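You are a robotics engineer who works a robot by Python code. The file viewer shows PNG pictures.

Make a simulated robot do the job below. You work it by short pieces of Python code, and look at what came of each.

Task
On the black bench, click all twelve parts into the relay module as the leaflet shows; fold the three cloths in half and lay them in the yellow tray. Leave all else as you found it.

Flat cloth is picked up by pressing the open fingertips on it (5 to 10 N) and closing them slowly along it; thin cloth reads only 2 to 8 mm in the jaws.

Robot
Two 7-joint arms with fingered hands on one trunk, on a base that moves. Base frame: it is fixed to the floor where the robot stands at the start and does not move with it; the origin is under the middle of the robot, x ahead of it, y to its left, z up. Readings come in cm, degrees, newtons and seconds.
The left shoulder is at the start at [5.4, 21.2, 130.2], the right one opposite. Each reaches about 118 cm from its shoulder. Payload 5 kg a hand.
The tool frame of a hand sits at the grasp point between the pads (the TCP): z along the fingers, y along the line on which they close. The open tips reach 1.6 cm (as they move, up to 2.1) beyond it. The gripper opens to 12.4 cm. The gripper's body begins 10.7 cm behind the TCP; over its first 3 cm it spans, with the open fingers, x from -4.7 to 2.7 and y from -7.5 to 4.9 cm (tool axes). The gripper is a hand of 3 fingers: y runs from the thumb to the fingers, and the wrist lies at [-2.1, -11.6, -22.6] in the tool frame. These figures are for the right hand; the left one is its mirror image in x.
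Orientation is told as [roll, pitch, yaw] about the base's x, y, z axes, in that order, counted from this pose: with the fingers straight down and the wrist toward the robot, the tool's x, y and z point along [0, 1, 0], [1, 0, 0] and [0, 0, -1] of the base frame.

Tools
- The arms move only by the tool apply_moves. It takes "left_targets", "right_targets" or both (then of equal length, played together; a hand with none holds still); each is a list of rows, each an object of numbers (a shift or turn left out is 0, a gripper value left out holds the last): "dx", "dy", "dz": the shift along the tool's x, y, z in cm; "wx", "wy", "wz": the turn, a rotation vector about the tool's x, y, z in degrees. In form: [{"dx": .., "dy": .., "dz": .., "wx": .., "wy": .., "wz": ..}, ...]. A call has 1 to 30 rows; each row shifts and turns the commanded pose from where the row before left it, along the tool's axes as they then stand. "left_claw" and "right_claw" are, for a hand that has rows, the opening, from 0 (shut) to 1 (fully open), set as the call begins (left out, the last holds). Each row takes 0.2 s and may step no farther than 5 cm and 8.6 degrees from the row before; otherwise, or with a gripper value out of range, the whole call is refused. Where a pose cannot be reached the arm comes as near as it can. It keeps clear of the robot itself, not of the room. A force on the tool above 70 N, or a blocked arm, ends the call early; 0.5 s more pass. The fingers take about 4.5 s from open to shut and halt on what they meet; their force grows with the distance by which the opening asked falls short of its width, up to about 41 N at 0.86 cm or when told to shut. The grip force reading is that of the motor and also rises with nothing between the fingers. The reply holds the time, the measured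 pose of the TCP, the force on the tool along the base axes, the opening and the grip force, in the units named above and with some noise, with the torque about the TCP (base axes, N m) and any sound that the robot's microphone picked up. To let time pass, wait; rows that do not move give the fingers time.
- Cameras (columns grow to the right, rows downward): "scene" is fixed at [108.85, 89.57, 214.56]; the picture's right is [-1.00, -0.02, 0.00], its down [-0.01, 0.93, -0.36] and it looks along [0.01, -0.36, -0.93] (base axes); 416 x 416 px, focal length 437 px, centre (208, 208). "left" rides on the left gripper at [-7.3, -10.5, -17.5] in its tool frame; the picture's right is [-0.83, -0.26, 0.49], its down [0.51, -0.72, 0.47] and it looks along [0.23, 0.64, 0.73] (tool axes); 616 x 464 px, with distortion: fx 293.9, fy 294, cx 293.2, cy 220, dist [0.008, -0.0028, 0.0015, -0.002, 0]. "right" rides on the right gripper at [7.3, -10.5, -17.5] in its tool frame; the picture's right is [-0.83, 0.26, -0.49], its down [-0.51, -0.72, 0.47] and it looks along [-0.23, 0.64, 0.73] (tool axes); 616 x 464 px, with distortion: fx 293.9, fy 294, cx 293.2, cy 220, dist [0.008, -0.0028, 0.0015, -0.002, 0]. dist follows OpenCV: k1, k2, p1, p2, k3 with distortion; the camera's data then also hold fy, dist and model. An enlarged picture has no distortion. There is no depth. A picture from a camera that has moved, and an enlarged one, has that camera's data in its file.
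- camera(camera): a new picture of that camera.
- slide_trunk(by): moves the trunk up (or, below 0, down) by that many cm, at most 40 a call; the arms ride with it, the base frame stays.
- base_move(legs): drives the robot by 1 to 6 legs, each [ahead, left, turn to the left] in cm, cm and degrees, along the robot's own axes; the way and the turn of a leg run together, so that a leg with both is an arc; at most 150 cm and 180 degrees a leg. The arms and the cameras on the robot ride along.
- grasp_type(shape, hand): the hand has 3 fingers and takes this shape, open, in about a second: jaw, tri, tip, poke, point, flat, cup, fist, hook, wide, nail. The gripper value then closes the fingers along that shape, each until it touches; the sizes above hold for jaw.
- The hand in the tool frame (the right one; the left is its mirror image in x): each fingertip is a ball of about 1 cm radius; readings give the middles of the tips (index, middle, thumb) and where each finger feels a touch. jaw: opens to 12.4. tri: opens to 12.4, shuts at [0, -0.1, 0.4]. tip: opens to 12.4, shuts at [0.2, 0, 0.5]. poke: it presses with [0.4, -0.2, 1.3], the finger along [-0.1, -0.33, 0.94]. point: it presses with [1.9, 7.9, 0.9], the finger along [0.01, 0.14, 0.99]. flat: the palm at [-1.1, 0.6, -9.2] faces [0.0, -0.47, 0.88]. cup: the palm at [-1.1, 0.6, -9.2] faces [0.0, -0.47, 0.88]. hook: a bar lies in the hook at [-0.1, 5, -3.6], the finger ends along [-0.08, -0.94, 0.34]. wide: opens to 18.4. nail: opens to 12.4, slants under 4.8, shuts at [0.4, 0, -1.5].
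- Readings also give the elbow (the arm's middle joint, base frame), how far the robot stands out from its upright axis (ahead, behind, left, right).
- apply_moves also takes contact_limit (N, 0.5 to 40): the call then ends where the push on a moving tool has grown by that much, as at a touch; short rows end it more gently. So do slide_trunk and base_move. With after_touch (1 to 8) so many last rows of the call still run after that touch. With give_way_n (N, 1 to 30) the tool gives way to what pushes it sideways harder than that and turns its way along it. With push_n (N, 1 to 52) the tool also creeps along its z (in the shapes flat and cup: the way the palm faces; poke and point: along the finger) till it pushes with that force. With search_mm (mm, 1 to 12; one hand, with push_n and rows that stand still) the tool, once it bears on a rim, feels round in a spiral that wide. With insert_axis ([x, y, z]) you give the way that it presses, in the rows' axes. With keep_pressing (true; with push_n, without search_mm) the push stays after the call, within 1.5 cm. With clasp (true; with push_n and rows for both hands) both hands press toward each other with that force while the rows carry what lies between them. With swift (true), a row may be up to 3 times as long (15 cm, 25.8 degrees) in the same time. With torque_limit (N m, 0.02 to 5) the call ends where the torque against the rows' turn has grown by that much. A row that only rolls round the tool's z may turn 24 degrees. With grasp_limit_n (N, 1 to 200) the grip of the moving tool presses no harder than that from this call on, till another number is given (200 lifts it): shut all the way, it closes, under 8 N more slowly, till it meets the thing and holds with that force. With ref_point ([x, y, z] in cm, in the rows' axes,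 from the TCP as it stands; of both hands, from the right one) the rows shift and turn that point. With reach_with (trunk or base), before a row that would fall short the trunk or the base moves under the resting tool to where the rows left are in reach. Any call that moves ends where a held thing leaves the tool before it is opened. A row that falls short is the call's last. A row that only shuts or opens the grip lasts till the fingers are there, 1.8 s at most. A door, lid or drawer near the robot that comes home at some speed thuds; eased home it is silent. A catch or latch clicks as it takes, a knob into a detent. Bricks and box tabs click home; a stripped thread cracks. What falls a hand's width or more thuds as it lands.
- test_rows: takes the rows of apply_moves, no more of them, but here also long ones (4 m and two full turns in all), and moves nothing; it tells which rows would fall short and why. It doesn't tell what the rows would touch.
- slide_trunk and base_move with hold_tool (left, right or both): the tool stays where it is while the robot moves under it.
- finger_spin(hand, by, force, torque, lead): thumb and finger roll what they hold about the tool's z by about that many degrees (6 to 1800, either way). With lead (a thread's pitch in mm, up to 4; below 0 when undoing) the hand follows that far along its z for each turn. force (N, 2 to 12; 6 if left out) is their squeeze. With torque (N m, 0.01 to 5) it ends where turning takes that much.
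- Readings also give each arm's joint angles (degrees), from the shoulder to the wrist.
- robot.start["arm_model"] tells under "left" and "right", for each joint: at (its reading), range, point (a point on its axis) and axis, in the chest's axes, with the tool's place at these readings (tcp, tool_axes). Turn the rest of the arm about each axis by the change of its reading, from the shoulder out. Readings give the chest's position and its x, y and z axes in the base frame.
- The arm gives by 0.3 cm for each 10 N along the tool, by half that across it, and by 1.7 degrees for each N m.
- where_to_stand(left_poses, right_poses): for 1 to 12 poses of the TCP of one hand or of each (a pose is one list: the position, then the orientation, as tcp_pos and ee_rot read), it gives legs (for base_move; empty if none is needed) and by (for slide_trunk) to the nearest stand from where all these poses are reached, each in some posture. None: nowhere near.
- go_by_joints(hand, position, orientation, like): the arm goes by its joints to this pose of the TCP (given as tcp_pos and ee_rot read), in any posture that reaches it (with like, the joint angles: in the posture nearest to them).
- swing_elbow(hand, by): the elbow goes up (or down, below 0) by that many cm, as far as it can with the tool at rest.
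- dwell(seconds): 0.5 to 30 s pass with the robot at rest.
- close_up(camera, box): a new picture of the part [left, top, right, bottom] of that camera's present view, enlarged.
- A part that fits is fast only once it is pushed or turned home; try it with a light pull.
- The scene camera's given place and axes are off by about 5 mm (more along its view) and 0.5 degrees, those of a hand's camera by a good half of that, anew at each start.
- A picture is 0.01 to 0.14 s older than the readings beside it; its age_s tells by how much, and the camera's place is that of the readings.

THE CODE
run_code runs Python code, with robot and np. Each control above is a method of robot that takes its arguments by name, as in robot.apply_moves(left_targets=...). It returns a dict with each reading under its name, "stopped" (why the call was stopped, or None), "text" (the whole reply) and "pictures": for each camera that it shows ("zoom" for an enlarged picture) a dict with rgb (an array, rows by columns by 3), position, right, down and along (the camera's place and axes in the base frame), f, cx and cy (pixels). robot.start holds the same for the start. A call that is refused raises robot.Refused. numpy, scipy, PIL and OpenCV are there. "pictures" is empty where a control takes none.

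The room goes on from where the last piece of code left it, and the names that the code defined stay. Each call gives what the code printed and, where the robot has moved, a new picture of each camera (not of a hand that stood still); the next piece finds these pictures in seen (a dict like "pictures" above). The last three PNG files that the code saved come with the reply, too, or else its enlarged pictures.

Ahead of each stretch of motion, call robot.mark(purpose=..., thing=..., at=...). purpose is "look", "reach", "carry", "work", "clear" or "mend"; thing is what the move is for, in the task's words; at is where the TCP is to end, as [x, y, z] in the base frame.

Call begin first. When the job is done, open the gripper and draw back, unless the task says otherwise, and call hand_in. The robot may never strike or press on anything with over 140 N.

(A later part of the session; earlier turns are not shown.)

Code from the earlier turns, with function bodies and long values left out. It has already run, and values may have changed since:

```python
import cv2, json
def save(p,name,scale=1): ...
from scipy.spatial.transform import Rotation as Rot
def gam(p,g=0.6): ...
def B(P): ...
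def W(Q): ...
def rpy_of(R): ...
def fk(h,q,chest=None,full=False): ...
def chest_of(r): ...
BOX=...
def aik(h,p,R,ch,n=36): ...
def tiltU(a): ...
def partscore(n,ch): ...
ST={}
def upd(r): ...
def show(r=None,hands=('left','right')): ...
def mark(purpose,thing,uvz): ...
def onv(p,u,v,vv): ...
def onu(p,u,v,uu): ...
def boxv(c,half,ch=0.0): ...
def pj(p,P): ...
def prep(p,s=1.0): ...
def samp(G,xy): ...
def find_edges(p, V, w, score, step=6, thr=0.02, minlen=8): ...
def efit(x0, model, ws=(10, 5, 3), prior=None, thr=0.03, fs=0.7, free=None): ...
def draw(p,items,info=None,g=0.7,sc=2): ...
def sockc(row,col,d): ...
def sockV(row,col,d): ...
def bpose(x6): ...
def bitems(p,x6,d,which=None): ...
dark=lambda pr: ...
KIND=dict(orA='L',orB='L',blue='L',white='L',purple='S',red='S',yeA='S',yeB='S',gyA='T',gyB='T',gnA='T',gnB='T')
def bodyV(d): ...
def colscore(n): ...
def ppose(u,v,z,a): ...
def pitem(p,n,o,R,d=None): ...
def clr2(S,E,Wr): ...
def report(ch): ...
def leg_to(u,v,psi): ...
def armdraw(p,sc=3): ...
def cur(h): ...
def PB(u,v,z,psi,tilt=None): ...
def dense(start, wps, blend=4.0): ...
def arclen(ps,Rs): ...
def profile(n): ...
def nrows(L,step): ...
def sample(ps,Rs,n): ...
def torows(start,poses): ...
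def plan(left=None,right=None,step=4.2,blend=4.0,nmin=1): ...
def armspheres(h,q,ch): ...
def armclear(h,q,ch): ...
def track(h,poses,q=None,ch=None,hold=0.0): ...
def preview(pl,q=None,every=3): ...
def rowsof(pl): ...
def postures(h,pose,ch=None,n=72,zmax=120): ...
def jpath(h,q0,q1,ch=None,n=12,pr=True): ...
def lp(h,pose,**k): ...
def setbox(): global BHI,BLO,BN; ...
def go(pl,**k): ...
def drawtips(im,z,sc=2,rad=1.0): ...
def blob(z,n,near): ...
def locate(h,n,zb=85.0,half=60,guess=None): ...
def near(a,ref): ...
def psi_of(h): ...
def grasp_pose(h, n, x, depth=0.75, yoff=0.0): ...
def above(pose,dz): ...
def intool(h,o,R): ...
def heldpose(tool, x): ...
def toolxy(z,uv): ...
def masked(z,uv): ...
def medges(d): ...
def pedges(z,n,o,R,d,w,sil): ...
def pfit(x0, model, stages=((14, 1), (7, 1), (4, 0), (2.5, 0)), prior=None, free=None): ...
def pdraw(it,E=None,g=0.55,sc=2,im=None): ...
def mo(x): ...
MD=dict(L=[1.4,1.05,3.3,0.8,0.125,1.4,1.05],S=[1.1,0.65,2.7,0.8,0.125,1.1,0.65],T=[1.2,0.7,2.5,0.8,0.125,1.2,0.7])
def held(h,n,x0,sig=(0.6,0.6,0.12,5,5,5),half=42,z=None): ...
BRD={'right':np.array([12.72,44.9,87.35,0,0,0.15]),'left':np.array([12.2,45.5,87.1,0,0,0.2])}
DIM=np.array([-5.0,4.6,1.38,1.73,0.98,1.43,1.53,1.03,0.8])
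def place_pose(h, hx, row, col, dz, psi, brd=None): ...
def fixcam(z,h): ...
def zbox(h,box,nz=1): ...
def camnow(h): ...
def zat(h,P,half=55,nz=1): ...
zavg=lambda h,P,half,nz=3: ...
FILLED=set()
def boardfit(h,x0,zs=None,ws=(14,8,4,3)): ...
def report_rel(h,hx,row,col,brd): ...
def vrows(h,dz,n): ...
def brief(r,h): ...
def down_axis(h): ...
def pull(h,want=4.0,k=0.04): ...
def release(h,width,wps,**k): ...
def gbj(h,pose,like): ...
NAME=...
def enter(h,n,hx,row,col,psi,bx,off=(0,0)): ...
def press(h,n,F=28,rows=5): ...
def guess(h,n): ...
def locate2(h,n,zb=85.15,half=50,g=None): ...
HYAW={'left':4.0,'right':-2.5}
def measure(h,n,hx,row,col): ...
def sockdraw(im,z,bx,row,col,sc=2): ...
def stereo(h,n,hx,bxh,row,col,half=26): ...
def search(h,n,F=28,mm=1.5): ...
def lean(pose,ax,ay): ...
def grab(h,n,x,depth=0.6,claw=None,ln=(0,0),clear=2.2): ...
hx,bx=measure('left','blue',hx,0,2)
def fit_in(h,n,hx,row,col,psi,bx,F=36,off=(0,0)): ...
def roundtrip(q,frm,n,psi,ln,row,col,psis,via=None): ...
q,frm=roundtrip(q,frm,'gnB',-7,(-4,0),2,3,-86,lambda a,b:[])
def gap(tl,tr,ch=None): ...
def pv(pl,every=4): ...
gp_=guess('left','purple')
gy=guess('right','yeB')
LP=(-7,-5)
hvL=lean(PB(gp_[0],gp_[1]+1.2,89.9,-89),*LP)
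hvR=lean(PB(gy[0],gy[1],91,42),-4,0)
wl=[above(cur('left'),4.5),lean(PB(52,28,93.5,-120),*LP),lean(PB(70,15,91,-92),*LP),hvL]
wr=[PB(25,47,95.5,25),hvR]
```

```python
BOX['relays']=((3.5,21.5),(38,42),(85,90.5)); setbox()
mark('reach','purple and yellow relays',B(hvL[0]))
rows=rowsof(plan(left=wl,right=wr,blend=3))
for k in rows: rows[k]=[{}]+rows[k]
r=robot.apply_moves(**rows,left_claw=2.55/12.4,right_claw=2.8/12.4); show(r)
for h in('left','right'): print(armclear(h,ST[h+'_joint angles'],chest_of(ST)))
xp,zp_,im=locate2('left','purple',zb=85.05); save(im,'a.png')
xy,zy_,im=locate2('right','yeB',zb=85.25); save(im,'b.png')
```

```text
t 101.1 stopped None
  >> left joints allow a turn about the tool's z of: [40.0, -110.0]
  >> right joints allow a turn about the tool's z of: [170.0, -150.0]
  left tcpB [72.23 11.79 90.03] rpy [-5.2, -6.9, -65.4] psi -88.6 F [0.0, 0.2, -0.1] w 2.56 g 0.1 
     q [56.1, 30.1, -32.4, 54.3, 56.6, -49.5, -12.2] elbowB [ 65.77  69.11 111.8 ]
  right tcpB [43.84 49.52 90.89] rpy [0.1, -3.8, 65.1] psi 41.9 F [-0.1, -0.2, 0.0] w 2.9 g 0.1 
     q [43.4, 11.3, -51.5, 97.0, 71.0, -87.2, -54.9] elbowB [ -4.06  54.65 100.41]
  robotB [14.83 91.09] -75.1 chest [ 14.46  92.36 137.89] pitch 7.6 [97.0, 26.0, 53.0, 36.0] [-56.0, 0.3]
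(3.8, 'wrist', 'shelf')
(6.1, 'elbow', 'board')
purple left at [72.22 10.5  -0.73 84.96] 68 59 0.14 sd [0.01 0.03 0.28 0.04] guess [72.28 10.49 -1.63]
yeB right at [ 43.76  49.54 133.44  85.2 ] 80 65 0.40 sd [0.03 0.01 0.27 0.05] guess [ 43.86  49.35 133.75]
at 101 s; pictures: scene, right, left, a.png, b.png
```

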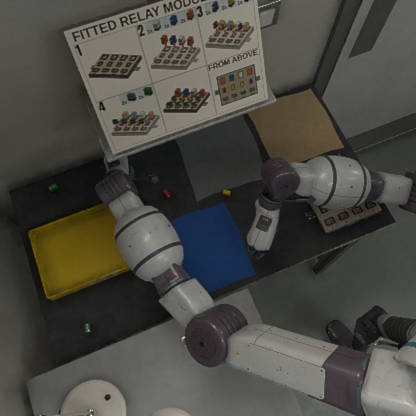

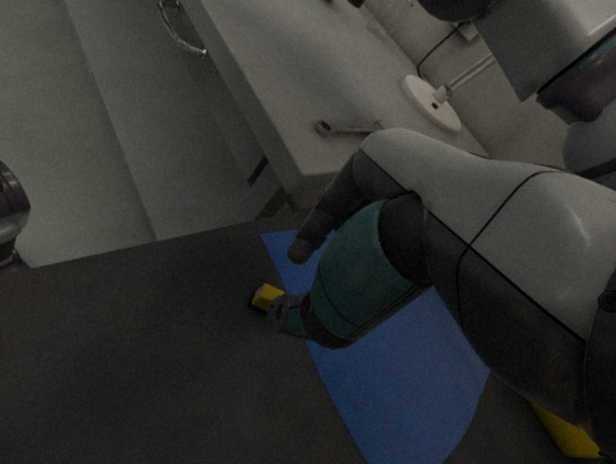

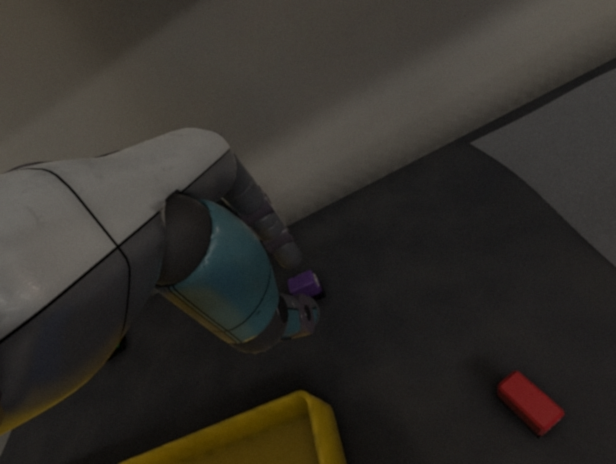

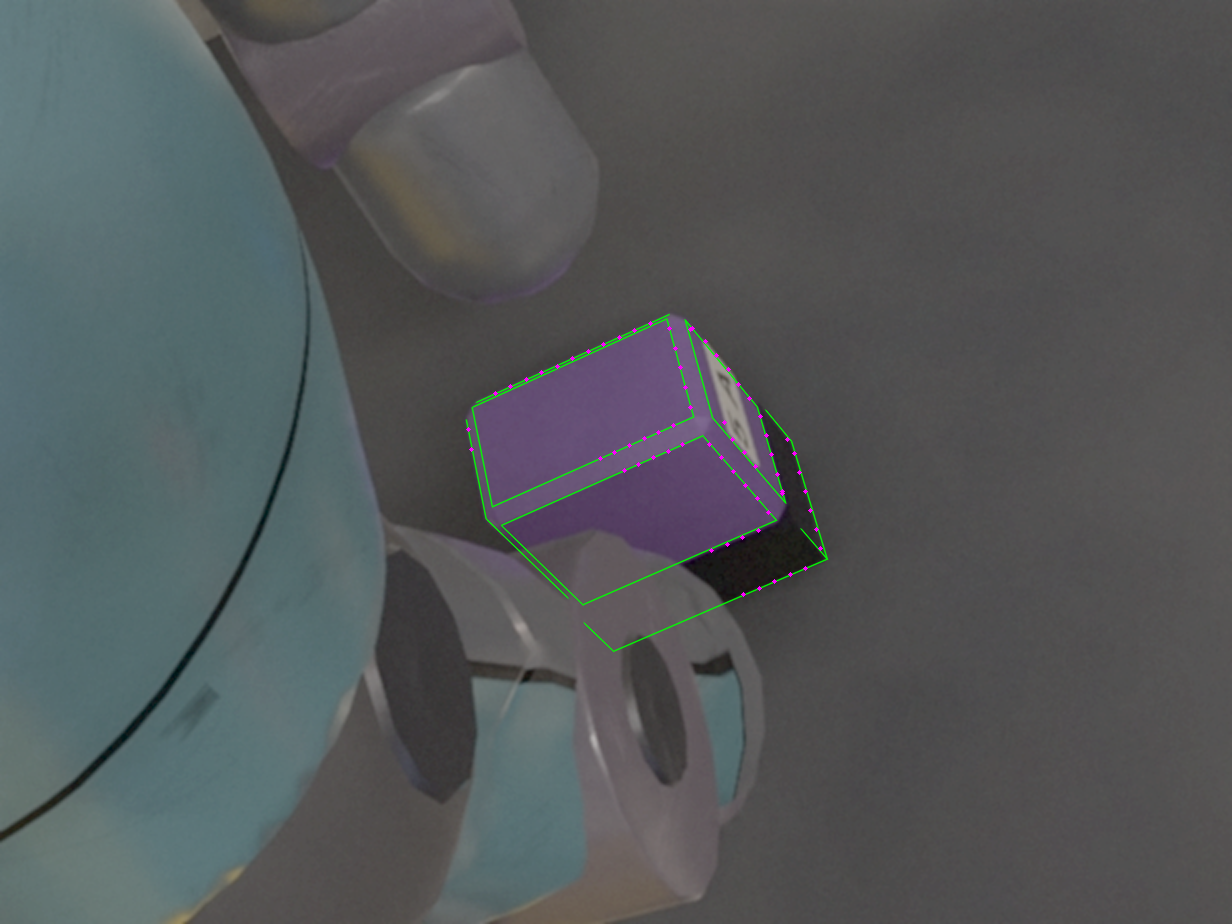

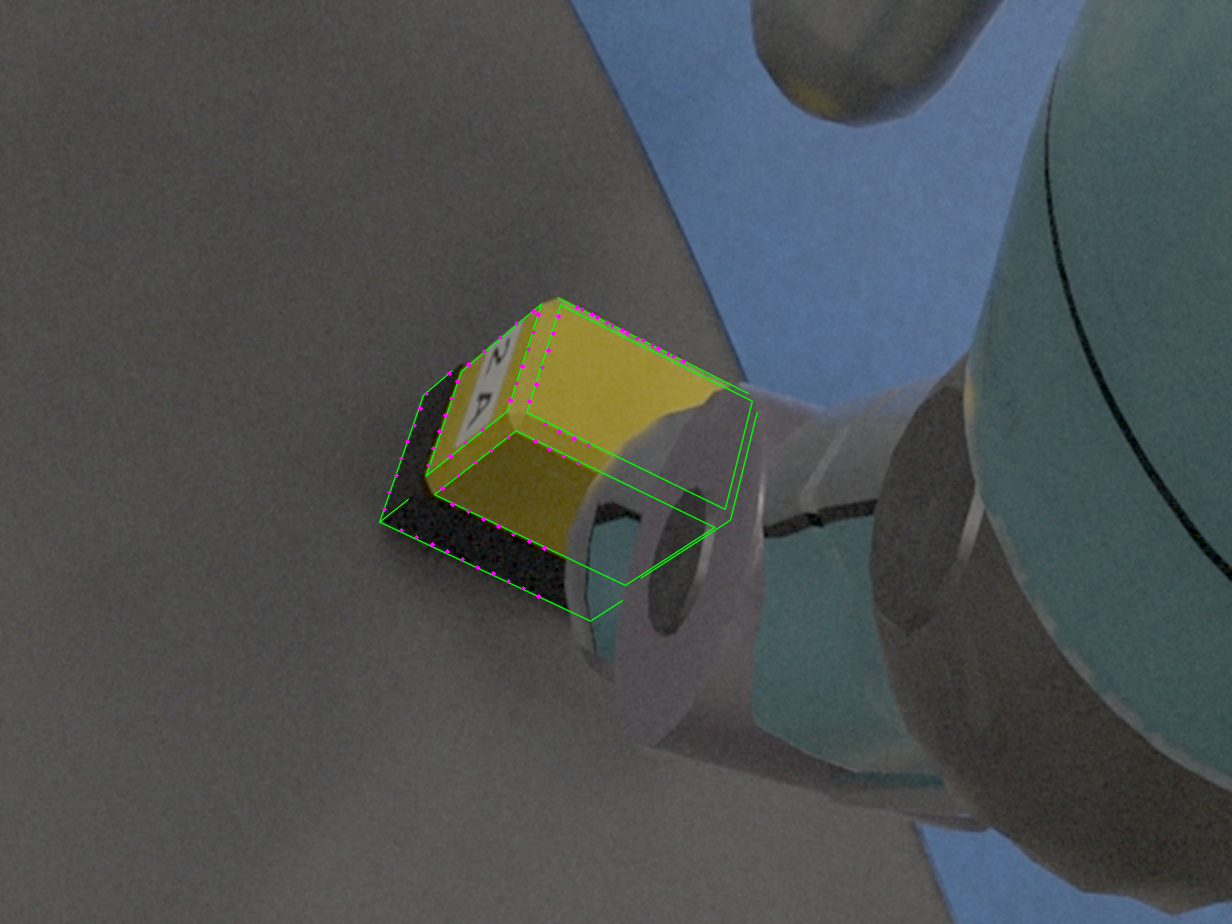

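```python
def gpose(h,n,x,depth=0.6,ln=(0,0)):
    psi=near(x[2]+90,psi_of(h))+HYAW[h]*0.7; top=x[3]+MD[KIND[n]][2]
    p,R=lean(PB(x[0],x[1],top-depth,psi),*ln)
    return (p-R@np.array([0.12 if h=='right' else -0.12,0.2 if h=='right' else 0.0,0.42]),R)
def expect(h,x):
    o,Rp=ppose(x[0],x[1],x[3],x[2]); p,R=cur(h); c=R.T@(o-p); Rr=R.T@Rp@np.diag([1.,-1,-1])
    if Rr[0,0]<0: Rr=Rr@np.diag([-1.,-1,1])
    rv=np.degrees(Rot.from_matrix(Rr).as_rotvec()); rv[2]=HYAW[h]; print('expected',c,rv); return np.r_[c,rv]
def grabs(jobs,thing,clear=1.9,claw=None):
    wp={}
    for h,(n,x,depth,ln) in jobs.items():
        g=gpose(h,n,x,depth,ln); dz=cur(h)[0][2]-g[0][2]; wp[h]=[above(g,min(clear,dz*0.85)),g]
    mark('reach',thing,B(g[0])); pl=plan(**wp,step=1.2,blend=0.6)
    for h in pl: print('clearance',h,min(t[3] for t in track(h,pl[h])))
    r=robot.apply_moves(**rowsof(pl),**({h+'_claw':claw for h in jobs} if claw else {})); upd(r)
    if r['stopped']: print(r['text']); return None
    k={}
    for h in jobs: k[h+'_targets']=[{}]; k[h+'_claw']=0
    r=robot.apply_moves(**k); out={}
    for h,(n,x,depth,ln) in jobs.items():
        brief(r,h); out[h],z,im=held(h,n,expect(h,x),half=34); save(im,h+'.png',0.8)
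    return out
H=grabs({'left':('purple',xp,0.6,(-6,0)),'right':('yeB',xy,0.6,(-4,0))},'purple and yellow relays')
```

```text
clearance left (3.5, 'wrist', 'shelf')
clearance right (5.4, 'fore', 'board')
t 104.5 stopped: None | []
   tcp [72.37 10.47 87.48] [0.3, -6.1, -64.9] F [0.1, 0.1, 0.2] [0.11, 0.07, 0.25] T [0.0, 0.02, 0.0] w 0.56 g 41.2 touch [[-0.21, 0.45, 0.44], None, [-0.06, -0.8, 0.36]]
expected [-0.16 -0.3   2.5 ] [ 6.09 -0.44  4.  ]
left purple in hand [ 0.07 -0.39  2.48  5.5  -0.24 14.35] 51 40 0.22 sd [0.03 0.04 0.09 0.34 0.16 0.28]
t 104.5 stopped: None | []
   tcp [43.74 49.18 87.7 ] [-0.3, -4.1, 65.0] F [0.1, -0.4, 0.2] [0.18, -0.21, 0.24] T [0.03, 0.01, 0.02] w 0.67 g 40.8 touch [[0.23, 0.78, 0.39], None, [-0.06, -0.49, 0.41]]
expected [0.27 0.08 2.51] [ 4.1   0.36 -2.5 ]
right yeB in hand [  0.03   0.29   2.54   6.85   0.14 -14.35] 62 51 0.26 sd [0.02 0.04 0.08 0.35 0.13 0.28]
at 105 s; pictures: scene, right, left, left.png, right.png
```

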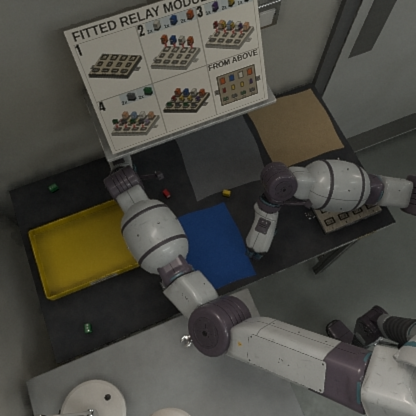

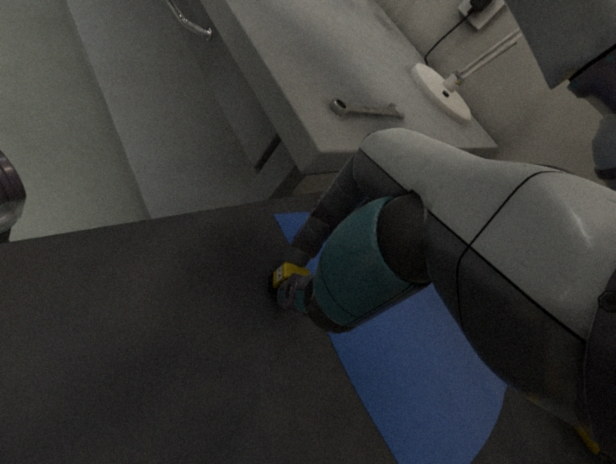

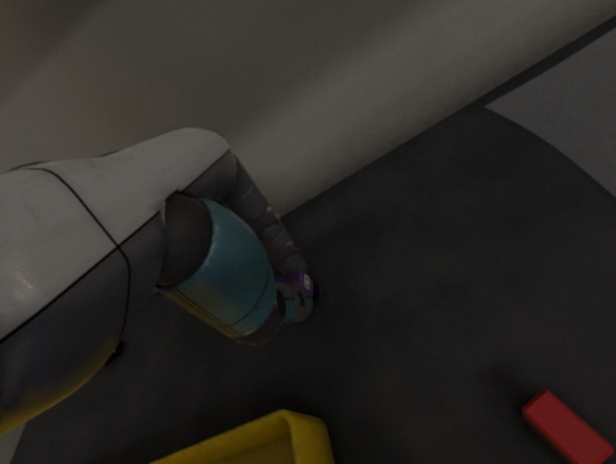

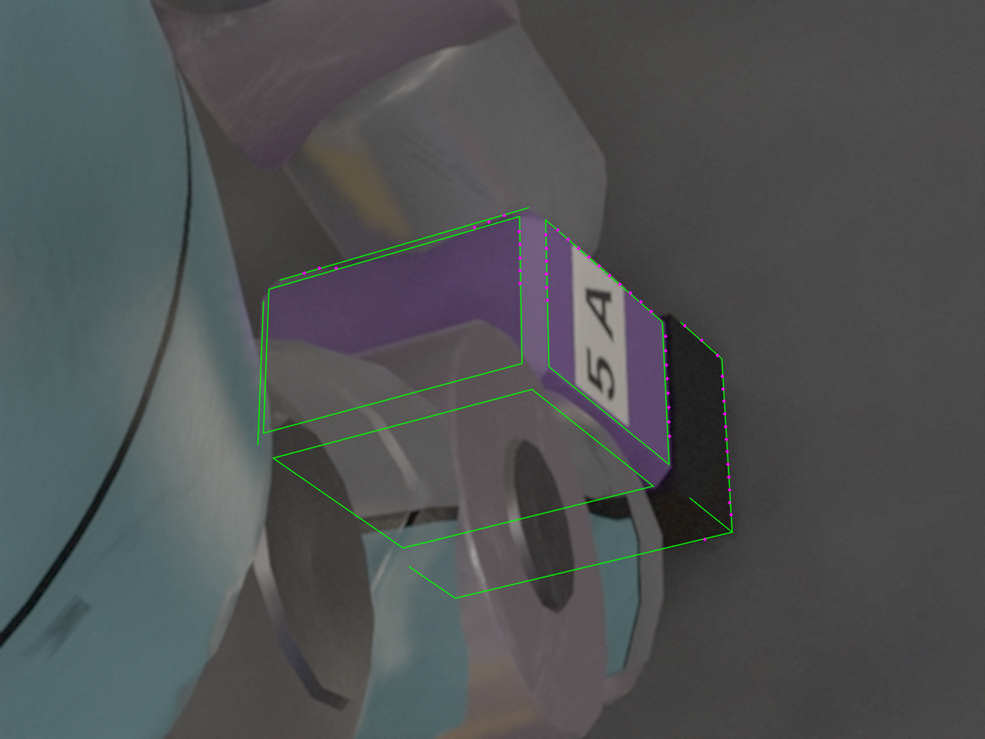

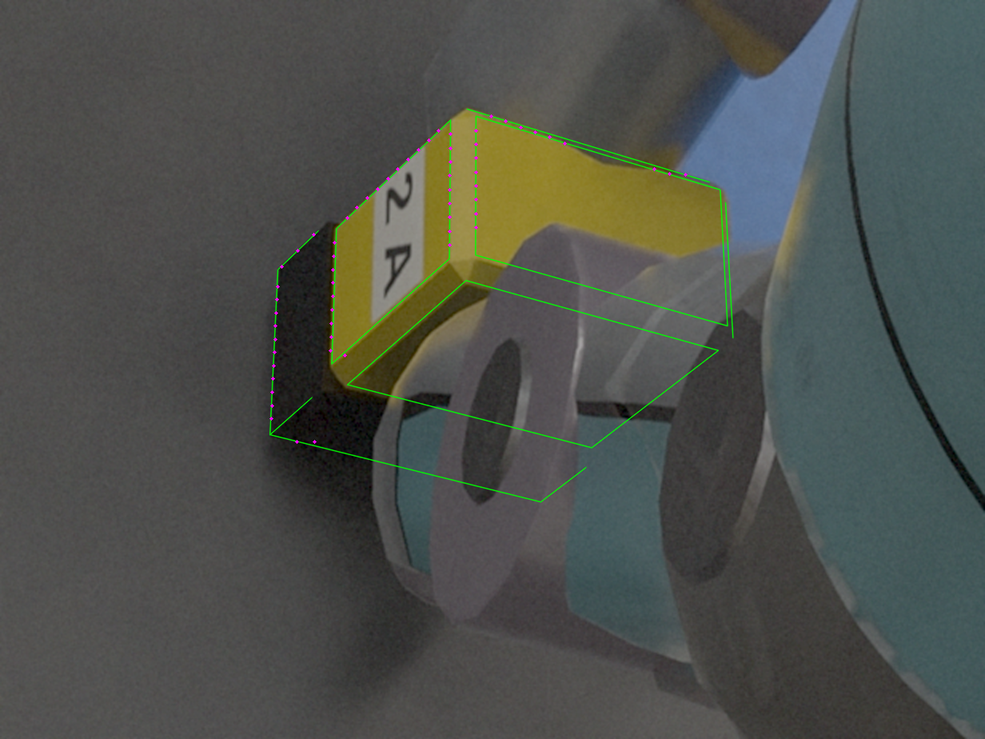

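```python
hL,hR=H['left'],H['right']
pR=place_pose('right',hR,1,3,2.4,0); print(rpy_of(pR[1]),B(pR[0]))
pLw=place_pose('left',hL,1,4,5,180); pLw=(W([38,42,94.5]),pLw[1])
wl=[(cur('left')[0]+W([0,2,3.0])-W([0,0,0]),cur('left')[1]),lean(PB(68,19,93,-98),-6,0),lean(PB(54,31,94,-130),-6,0),pLw]
wr=[above(cur('right'),4.5),lean(PB(22,47,93,5),-5,0),above(pR,0.8),pR]
pv(plan(left=wl,right=wr,blend=2.5))
```

```text
[ 1.16 -7.3   8.43] [ 9.34 44.92 92.08]
left 14 rows; worst (3.9, 'elbow', 'lampH')
    [72.4 11.2 88.6] [ 56  29 -35  54  49 -48  -8] el [ 65  69 112] err 0.0 (4.5, 'wrist', 'shelf')
    [64.2 22.3 93.3] [ 46  41 -34  83  61 -57 -14] el [ 71  79 110] err 0.0 (4.4, 'elbow', 'lampH')
    [51.5 32.8 94.1] [ 40  45 -36  99  76 -63 -32] el [ 73  84 110] err 0.0 (3.9, 'elbow', 'lampH')
    [39.1 41.2 94.5] [ 41  43 -42 108  84 -72 -45] el [ 71  83 108] err 0.0 (5.3, 'elbow', 'lampH')
    [38.  42.  94.5] [ 41  43 -42 109  84 -73 -46] el [ 71  82 108] err 0.0 (5.6, 'elbow', 'lampH')
right 14 rows; worst (5.8, 'fore', 'board')
    [43.7 49.2 88.8] [ 42  12 -52  96  71 -86 -57] el [ -5  55 100] err 0.0 (5.8, 'fore', 'board')
    [34.5 48.2 92.5] [ 36  22 -44 111  68 -83 -43] el [-15  58  99] err 0.0 (8.7, 'fore', 'relays')
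    [21.6 46.9 93. ] [ 23  37 -32 125  64 -75 -30] el [-28  65 100] err 0.0 (10.6, 'palm', 'relays')
    [ 9.9 45.  92.7] [  6  48 -16 130  65 -64 -23] el [-38  73 105] err 0.0 (9.9, 'palm', 'relays')
    [ 9.3 44.9 92.1] [  5  48 -15 129  64 -63 -23] el [-39  74 105] err 0.0 (9.2, 'palm', 'relays')
gap 14.7
every row is in reach
at 105 s; pictures: scene
```

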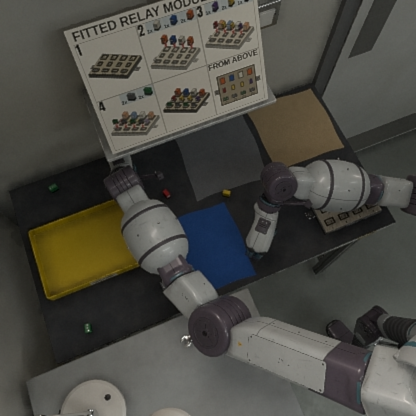

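```python
def measure(h,n,hx,row,col,st=True):
    bx,zb_,im=boardfit(h,BRD[h],ws=(18,10,5,3)); save(im,'a.png',0.6)
    hx,z,im=held(h,n,hx,half=42 if row==0 else 34); save(im,'b.png',0.7); d=report_rel(h,hx,row,col,bx); off=np.zeros(3)
    if st:
        xs_,im=stereo(h,n,hx,bx,row,col,half=22); save(im,'c.png',0.7); off=xs_[:3]-sockc(row,col,DIM)-d; print('stereo - mono',off)
    return hx,bx,off
mark('carry','yellow and purple relays',B(pR[0]))
go(plan(left=wl,right=wr,blend=2.5)); hR,bx,off=measure('right','yeB',hR,1,3)
```

```text
t 107.8 stopped None
  >> left joints allow a turn about the tool's z of: [160.0, -170.0]
  >> right joints allow a turn about the tool's z of: [120.0, -200.0]
  left tcpB [38.03 42.   94.58] rpy [-0.5, -5.1, -141.9] psi -165.1 F [0.3, 0.0, 0.0] w 0.54 g 41.2 
     q [40.8, 43.1, -42.6, 109.2, 84.3, -72.7, -46.1] elbowB [ 71.03  82.38 108.5 ]
  right tcpB [ 9.29 44.86 92.14] rpy [1.2, -7.2, 8.6] psi -14.6 F [0.2, -0.1, 0.0] w 0.62 g 40.7 
     q [5.1, 47.9, -15.0, 129.1, 64.6, -63.4, -23.7] elbowB [-38.58  73.88 104.72]
  robotB [14.83 91.09] -75.1 chest [ 14.49  92.32 137.9 ] pitch 7.5 [62.0, 26.0, 62.0, 66.0] [-56.0, 0.3]
   left (5.4, 'elbow', 'lampH') tips [[-0.25, 0.95, 0.47], [1.16, -0.32, -7.09], [0.16, -1.44, 0.33]]
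   right (9.3, 'palm', 'relays') tips [[0.26, 1.37, 0.43], [-1.22, -0.26, -7.09], [0.12, -1.17, 0.42]]
right board [12.38 44.85 87.21  0.16 -0.57 -0.23] 314 307 0.24 8
right yeB in hand [ 0.28  0.27  2.5   4.95  1.28 -5.46] 85 68 0.36 sd [0.01 0.03 0.05 0.25 0.1  0.18]
underside rel. socket [-0.01  0.17  2.51] lean (top toward u,v) deg [-2.11 -1.46] yaw -8.7
left board [12.36 45.11 86.72  0.16 -0.24  0.39] 341 332 0.24 12
stereo rel [-0.09  0.22  2.61] [-0.17 -0.09 -0.38] [70, 92] 128
stereo - mono [-0.07  0.04  0.1 ]
at 108 s; pictures: scene, right, left, a.png, b.png, c.png
```

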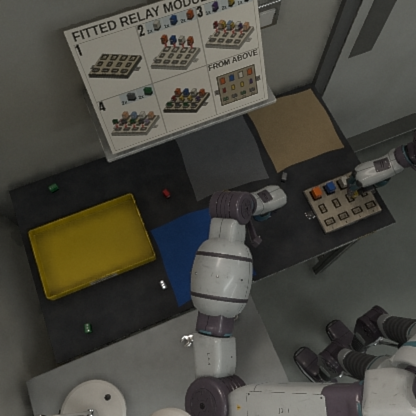

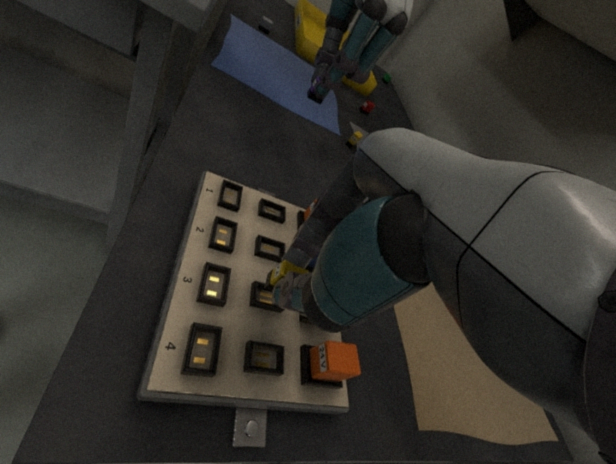

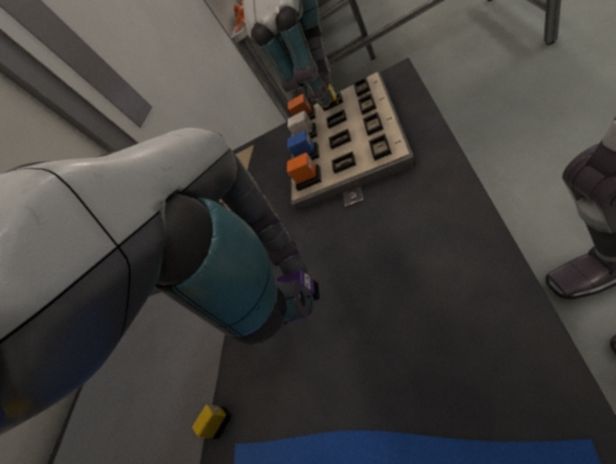

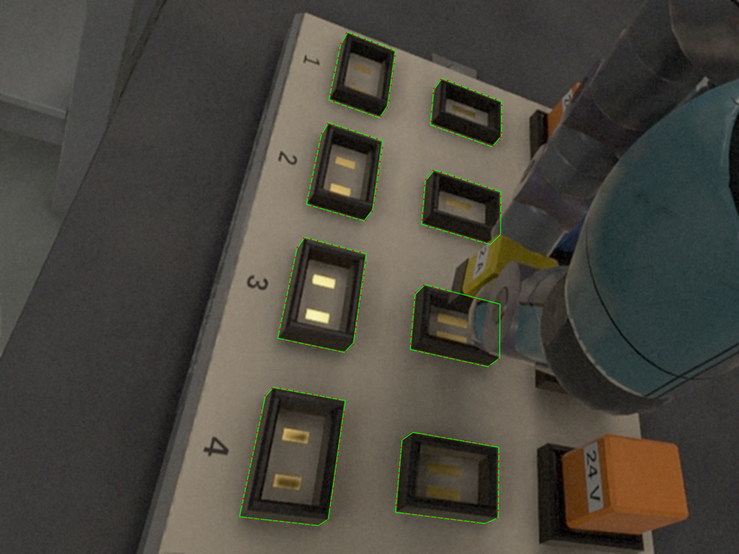

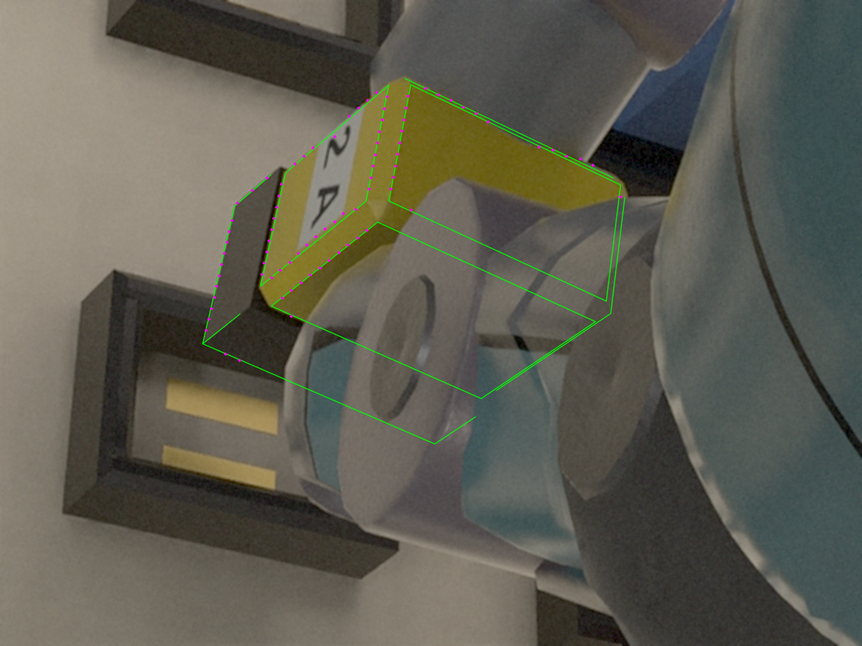

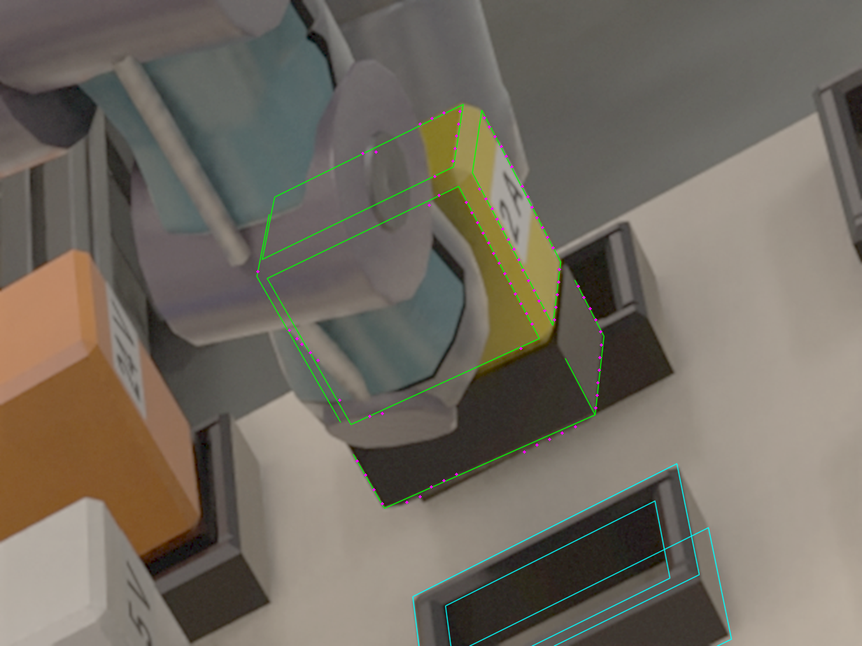

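```python
def align(h,n,hx,row,col,psi,bx,off=(0,0,0),dz=1.35):
    BRD[h]=bx; b2=bx.copy(); b2[:3]-=np.array(off)
    p1=place_pose(h,hx,row,col,dz,psi,b2); mark('carry',NAME[n],B(p1[0]))
    r=robot.apply_moves(**rowsof(plan(**{h:[p1]},step=2.2,nmin=3))); upd(r)
    if r['stopped']: brief(r,h)
    return measure(h,n,hx,row,col)
hR,bx,off=align('right','yeB',hR,1,3,0,bx,off*0.7)
```

```text
right board [12.38 44.89 87.15  0.24 -0.7  -0.12] 298 284 0.20 8
right yeB in hand [ 0.28  0.28  2.52  4.86  1.36 -5.25] 86 72 0.24 sd [0.01 0.03 0.05 0.22 0.1  0.17]
underside rel. socket [ 0.12 -0.05  1.28] lean (top toward u,v) deg [-0.13 -0.11] yaw -0.4
left board [12.33 45.08 86.71  0.08 -0.21  0.45] 333 323 0.26 12
stereo rel [ 0.07 -0.03  1.34] [-0.11 -0.21 -0.19] [73, 88] 120
stereo - mono [-0.04  0.02  0.06]
at 109 s; pictures: scene, right, a.png, b.png, c.png
```

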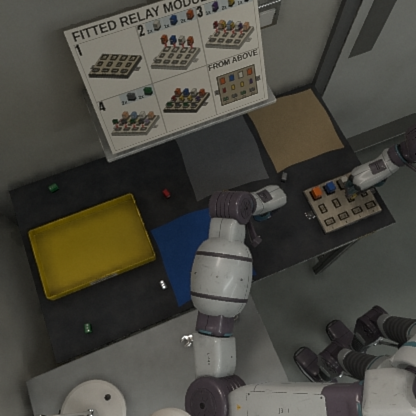

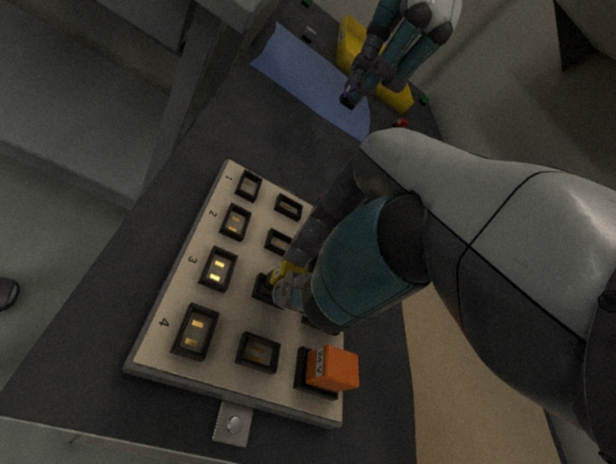

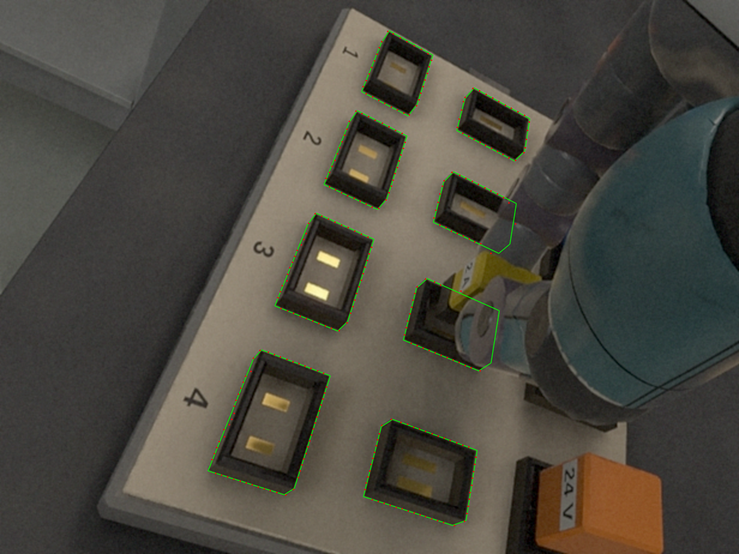

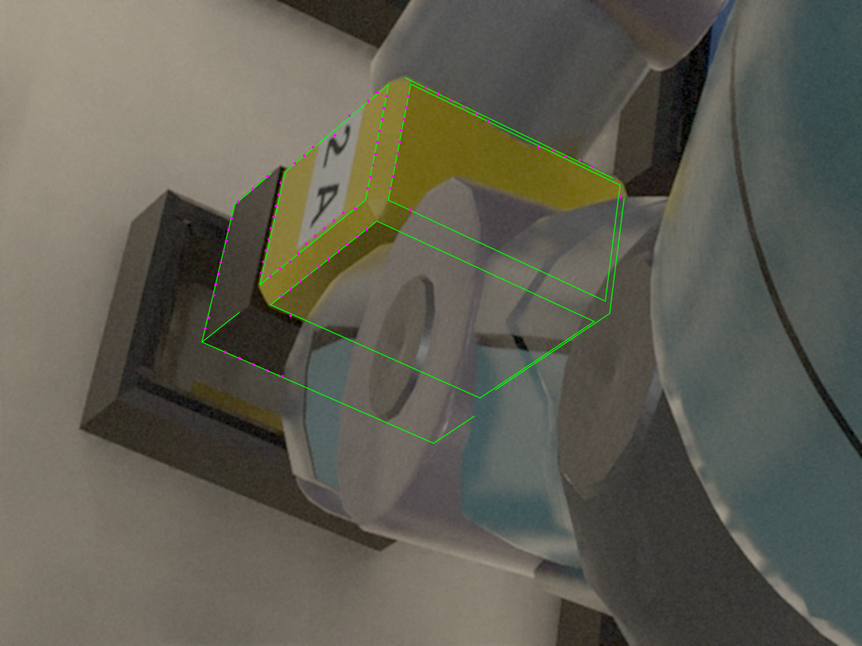

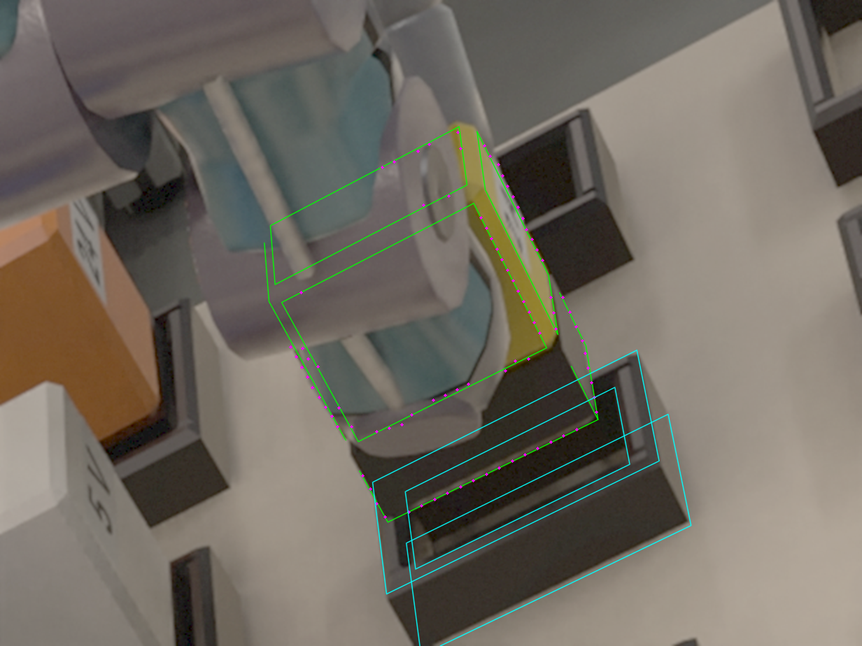

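```python
ok=fit_in('right','yeB',hR,1,3,0,bx,F=34,off=-off[:2]*0.8)
```

```text
t 111.6 stopped: stopped in row 10 (right hand): the force on the tool changed by as much as was asked; the commanded pose now lies on the row's line, as far along as the tool got | ["stopped in row 10 (right hand): the force on the tool changed by as much as was asked; the commanded pose now lies on the row's line, as far along as the tool got"]
   tcp [ 9.49 44.68 90.07] [-0.5, -5.2, 17.8] F [1.1, -1.0, -2.4] None T [0.0, -0.02, 0.02] w 0.62 g 41.2 touch [[0.24, 0.8, 0.42], None, [0.17, -0.51, 0.34]]
underside rel. socket [ 0.05 -0.    0.47] lean (top toward u,v) deg [ 0.35 -0.36] yaw -0.0
t 112.8 stopped: None | ['heard: snap']
   tcp [ 9.43 44.75 89.53] [-0.9, -5.9, 17.7] F [-4.0, -1.4, 34.0] [-1.24, -0.98, 17.61] T [0.09, 0.0, -0.1] w 0.66 g 41.1 touch [[0.22, 0.76, 0.36], None, [-0.03, -0.38, 0.29]]
underside rel. socket [ 0.02  0.05 -0.07] lean (top toward u,v) deg [-0.31  0.1 ] yaw -0.2
t 114.1 stopped: None | []
   tcp [ 9.46 44.72 89.67] [-0.5, -5.4, 17.8] F [1.0, 2.9, -5.9] [1.06, 2.78, -5.46] T [0.05, -0.02, -0.04] w 0.62 g 41.1 touch [[0.22, 0.78, 0.44], None, [-0.03, -0.4, 0.33]]
   rose 0.14 for 1.67 asked
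holds
at 114 s; pictures: scene, right
```

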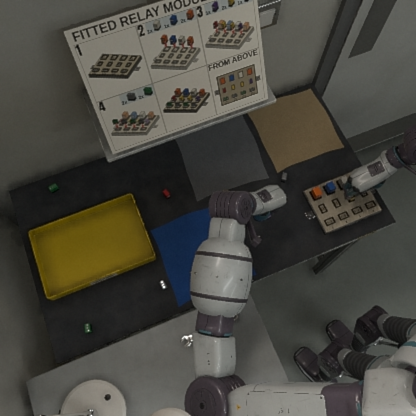

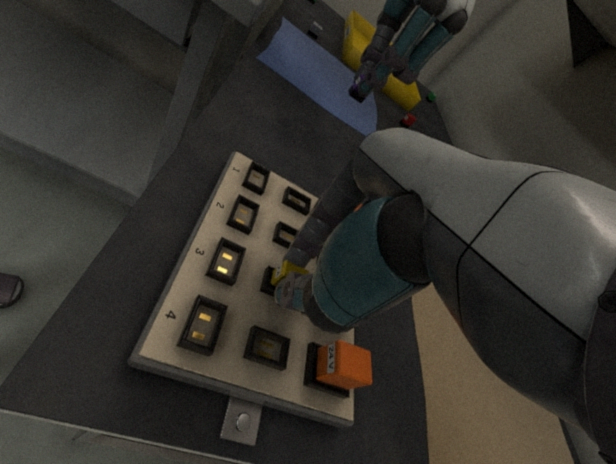

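```python
hL,z,im=held('left','purple',hL,half=34); save(im,'b.png',0.7)
pL=place_pose('left',hL,1,4,2.2,180); print(rpy_of(pL[1]),B(pL[0]))
wr=[above(cur('right'),4.5),PB(-17,44,96,-8)]; wl=[(W([18,45,94.3]),pL[1]),above(pL,1.8),pL]
pv(plan(left=wl,right=wr,blend=2.5,step=3.6))
```

```text
left purple in hand [-0.09 -0.37  2.53  3.86 -1.12  7.57] 63 41 0.25 sd [0.02 0.04 0.07 0.36 0.13 0.23]
[   0.8    -3.52 -148.76] [ 5.03 44.99 91.57]
left 12 rows; worst (2.9, 'elbow', 'counter')
    [37.  42.1 94.7] [ 41  42 -43 110  83 -73 -45] el [ 71  82 108] err 0.0 (5.8, 'elbow', 'lampH')
    [24.4 44.  94.4] [ 43  33 -50 115  73 -74 -36] el [ 65  77 105] err 0.0 (7.4, 'elbow', 'counter')
    [10.7 45.  93.8] [ 44  21 -58 113  62 -75 -27] el [ 56  72 102] err 0.0 (4.3, 'elbow', 'counter')
    [ 5.  45.  91.6] [ 43  15 -62 110  57 -73 -25] el [ 52  70 101] err 0.0 (2.9, 'elbow', 'counter')
right 12 rows; worst (7.9, 'palm', 'relays')
    [ 9.5 44.7 90.7] [  9  49 -19 126  69 -65 -33] el [-38  72 105] err 0.0 (7.9, 'palm', 'relays')
    [ 1.1 44.5 94.8] [  1  59  -8 128  79 -64 -36] el [-45  74 112] err 0.0 (12.2, 'palm', 'relays')
    [-11.   44.2  95.6] [-21  65  15 125  91 -63 -49] el [-49  79 119] err 0.0 (18.2, 'palm', 'relays')
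    [-17.  44.  96.] [-28  63  26 122  94 -68 -55] el [-50  83 119] err 0.0 (22.5, 'palm', 'relays')
gap 6.0
every row is in reach
at 114 s; pictures: scene, b.png
```

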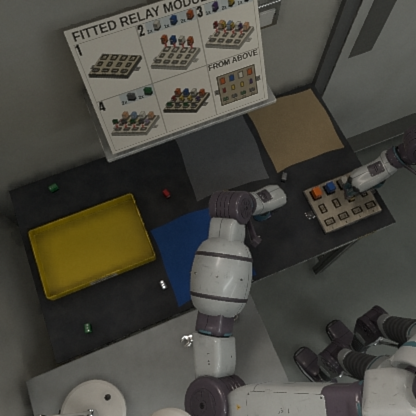

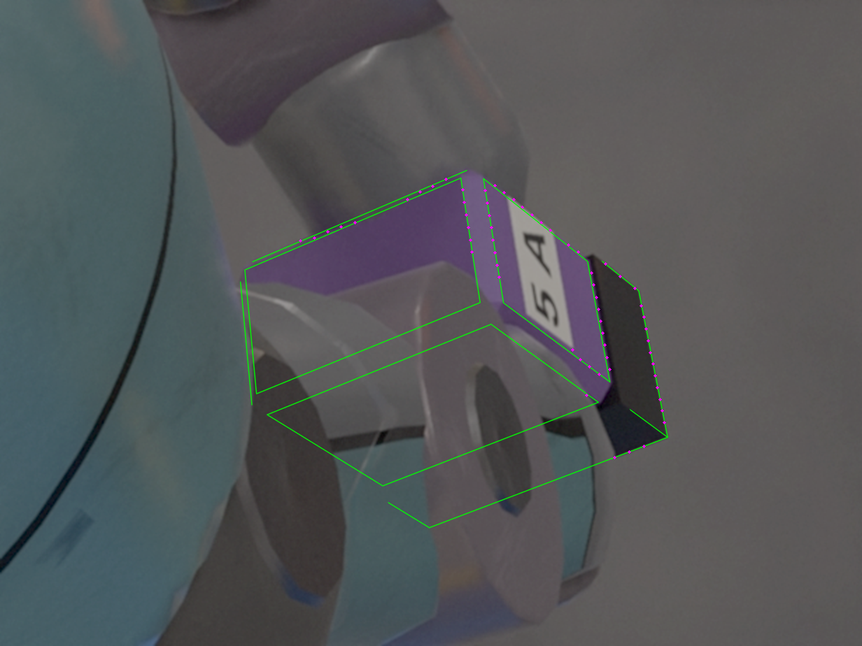

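```python
def masked(z,uv):
    if 'tool' not in z or z.get('nomask'): return np.zeros(len(uv),bool)
    ty=z['tips'][2][1]-(0.33 if z['hand']=='left' else 0.0)
    poly=np.array([(-1.3,6),(-1.05,1.5),(-1.0,min(1.4,ty+2.45)),(-0.3,ty+1.9),(0.58,ty+1.68),(0.92,ty+1.1),(1.3,ty+0.55),(1.42,ty),(1.35,ty-1),(0.5,ty-2),(-12,ty-2),(-12,6)],np.float32)
    return np.array([cv2.pointPolygonTest(poly,(float(a),float(b)),False)>=0 for a,b in toolxy(z,uv+0.5)])
mark('carry','purple relay',B(pL[0]))
rows=rowsof(plan(left=wl,right=wr,blend=2.5,step=3.6))
for k in rows: rows[k]=[{}]+rows[k]
r=robot.apply_moves(**rows,right_claw=2.1/12.4); show(r)
for h in('left','right'): print(armclear(h,ST[h+'_joint angles'],chest_of(ST)))
hL,bx,off=measure('left','purple',hL,1,4)
```

```text
t 118.9 stopped None
  >> left joints allow a turn about the tool's z of: [180.0, -130.0]
  >> right joints allow a turn about the tool's z of: [130.0, -160.0]
  left tcpB [ 5.02 45.07 91.45] rpy [0.8, -3.3, -148.8] psi -172.0 F [0.0, 0.3, 0.1] w 0.53 g 41.3 
     q [43.4, 15.1, -62.1, 109.4, 57.5, -73.0, -25.2] elbowB [ 52.08  70.37 100.7 ]
  right tcpB [-17.04  43.98  96.23] rpy [-0.1, -0.2, 15.5] psi -7.7 F [0.4, -0.4, 0.3] w 2.35 g 0.0 
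     q [-27.1, 62.1, 25.9, 121.5, 94.5, -69.2, -55.6] elbowB [-49.37  82.77 118.59]
  robotB [14.83 91.09] -75.1 chest [ 14.52  92.39 137.95] pitch 7.4 [51.0, 26.0, 38.0, 73.0] [-56.0, 0.3]
(3.0, 'elbow', 'counter')
(22.7, 'palm', 'relays')
left board [12.38 45.16 86.7   0.4  -0.43  0.41] 214 176 0.17 5
left purple in hand [-0.06 -0.32  2.69  5.17 -1.59  6.23] 75 54 0.33 sd [0.02 0.04 0.07 0.34 0.16 0.23]
underside rel. socket [0.02 0.02 2.1 ] lean (top toward u,v) deg [-1.43 -0.37] yaw 1.4
right board [12.52 44.55 87.32  0.2  -0.67 -0.29] 274 252 0.17 12
stereo rel [-0.07  0.03  2.1 ] [ 0.23  2.96 -0.84] [64, 68] 79
stereo - mono [-0.09  0.02  0.  ]
at 119 s; pictures: scene, right, left, a.png, b.png, c.png
```

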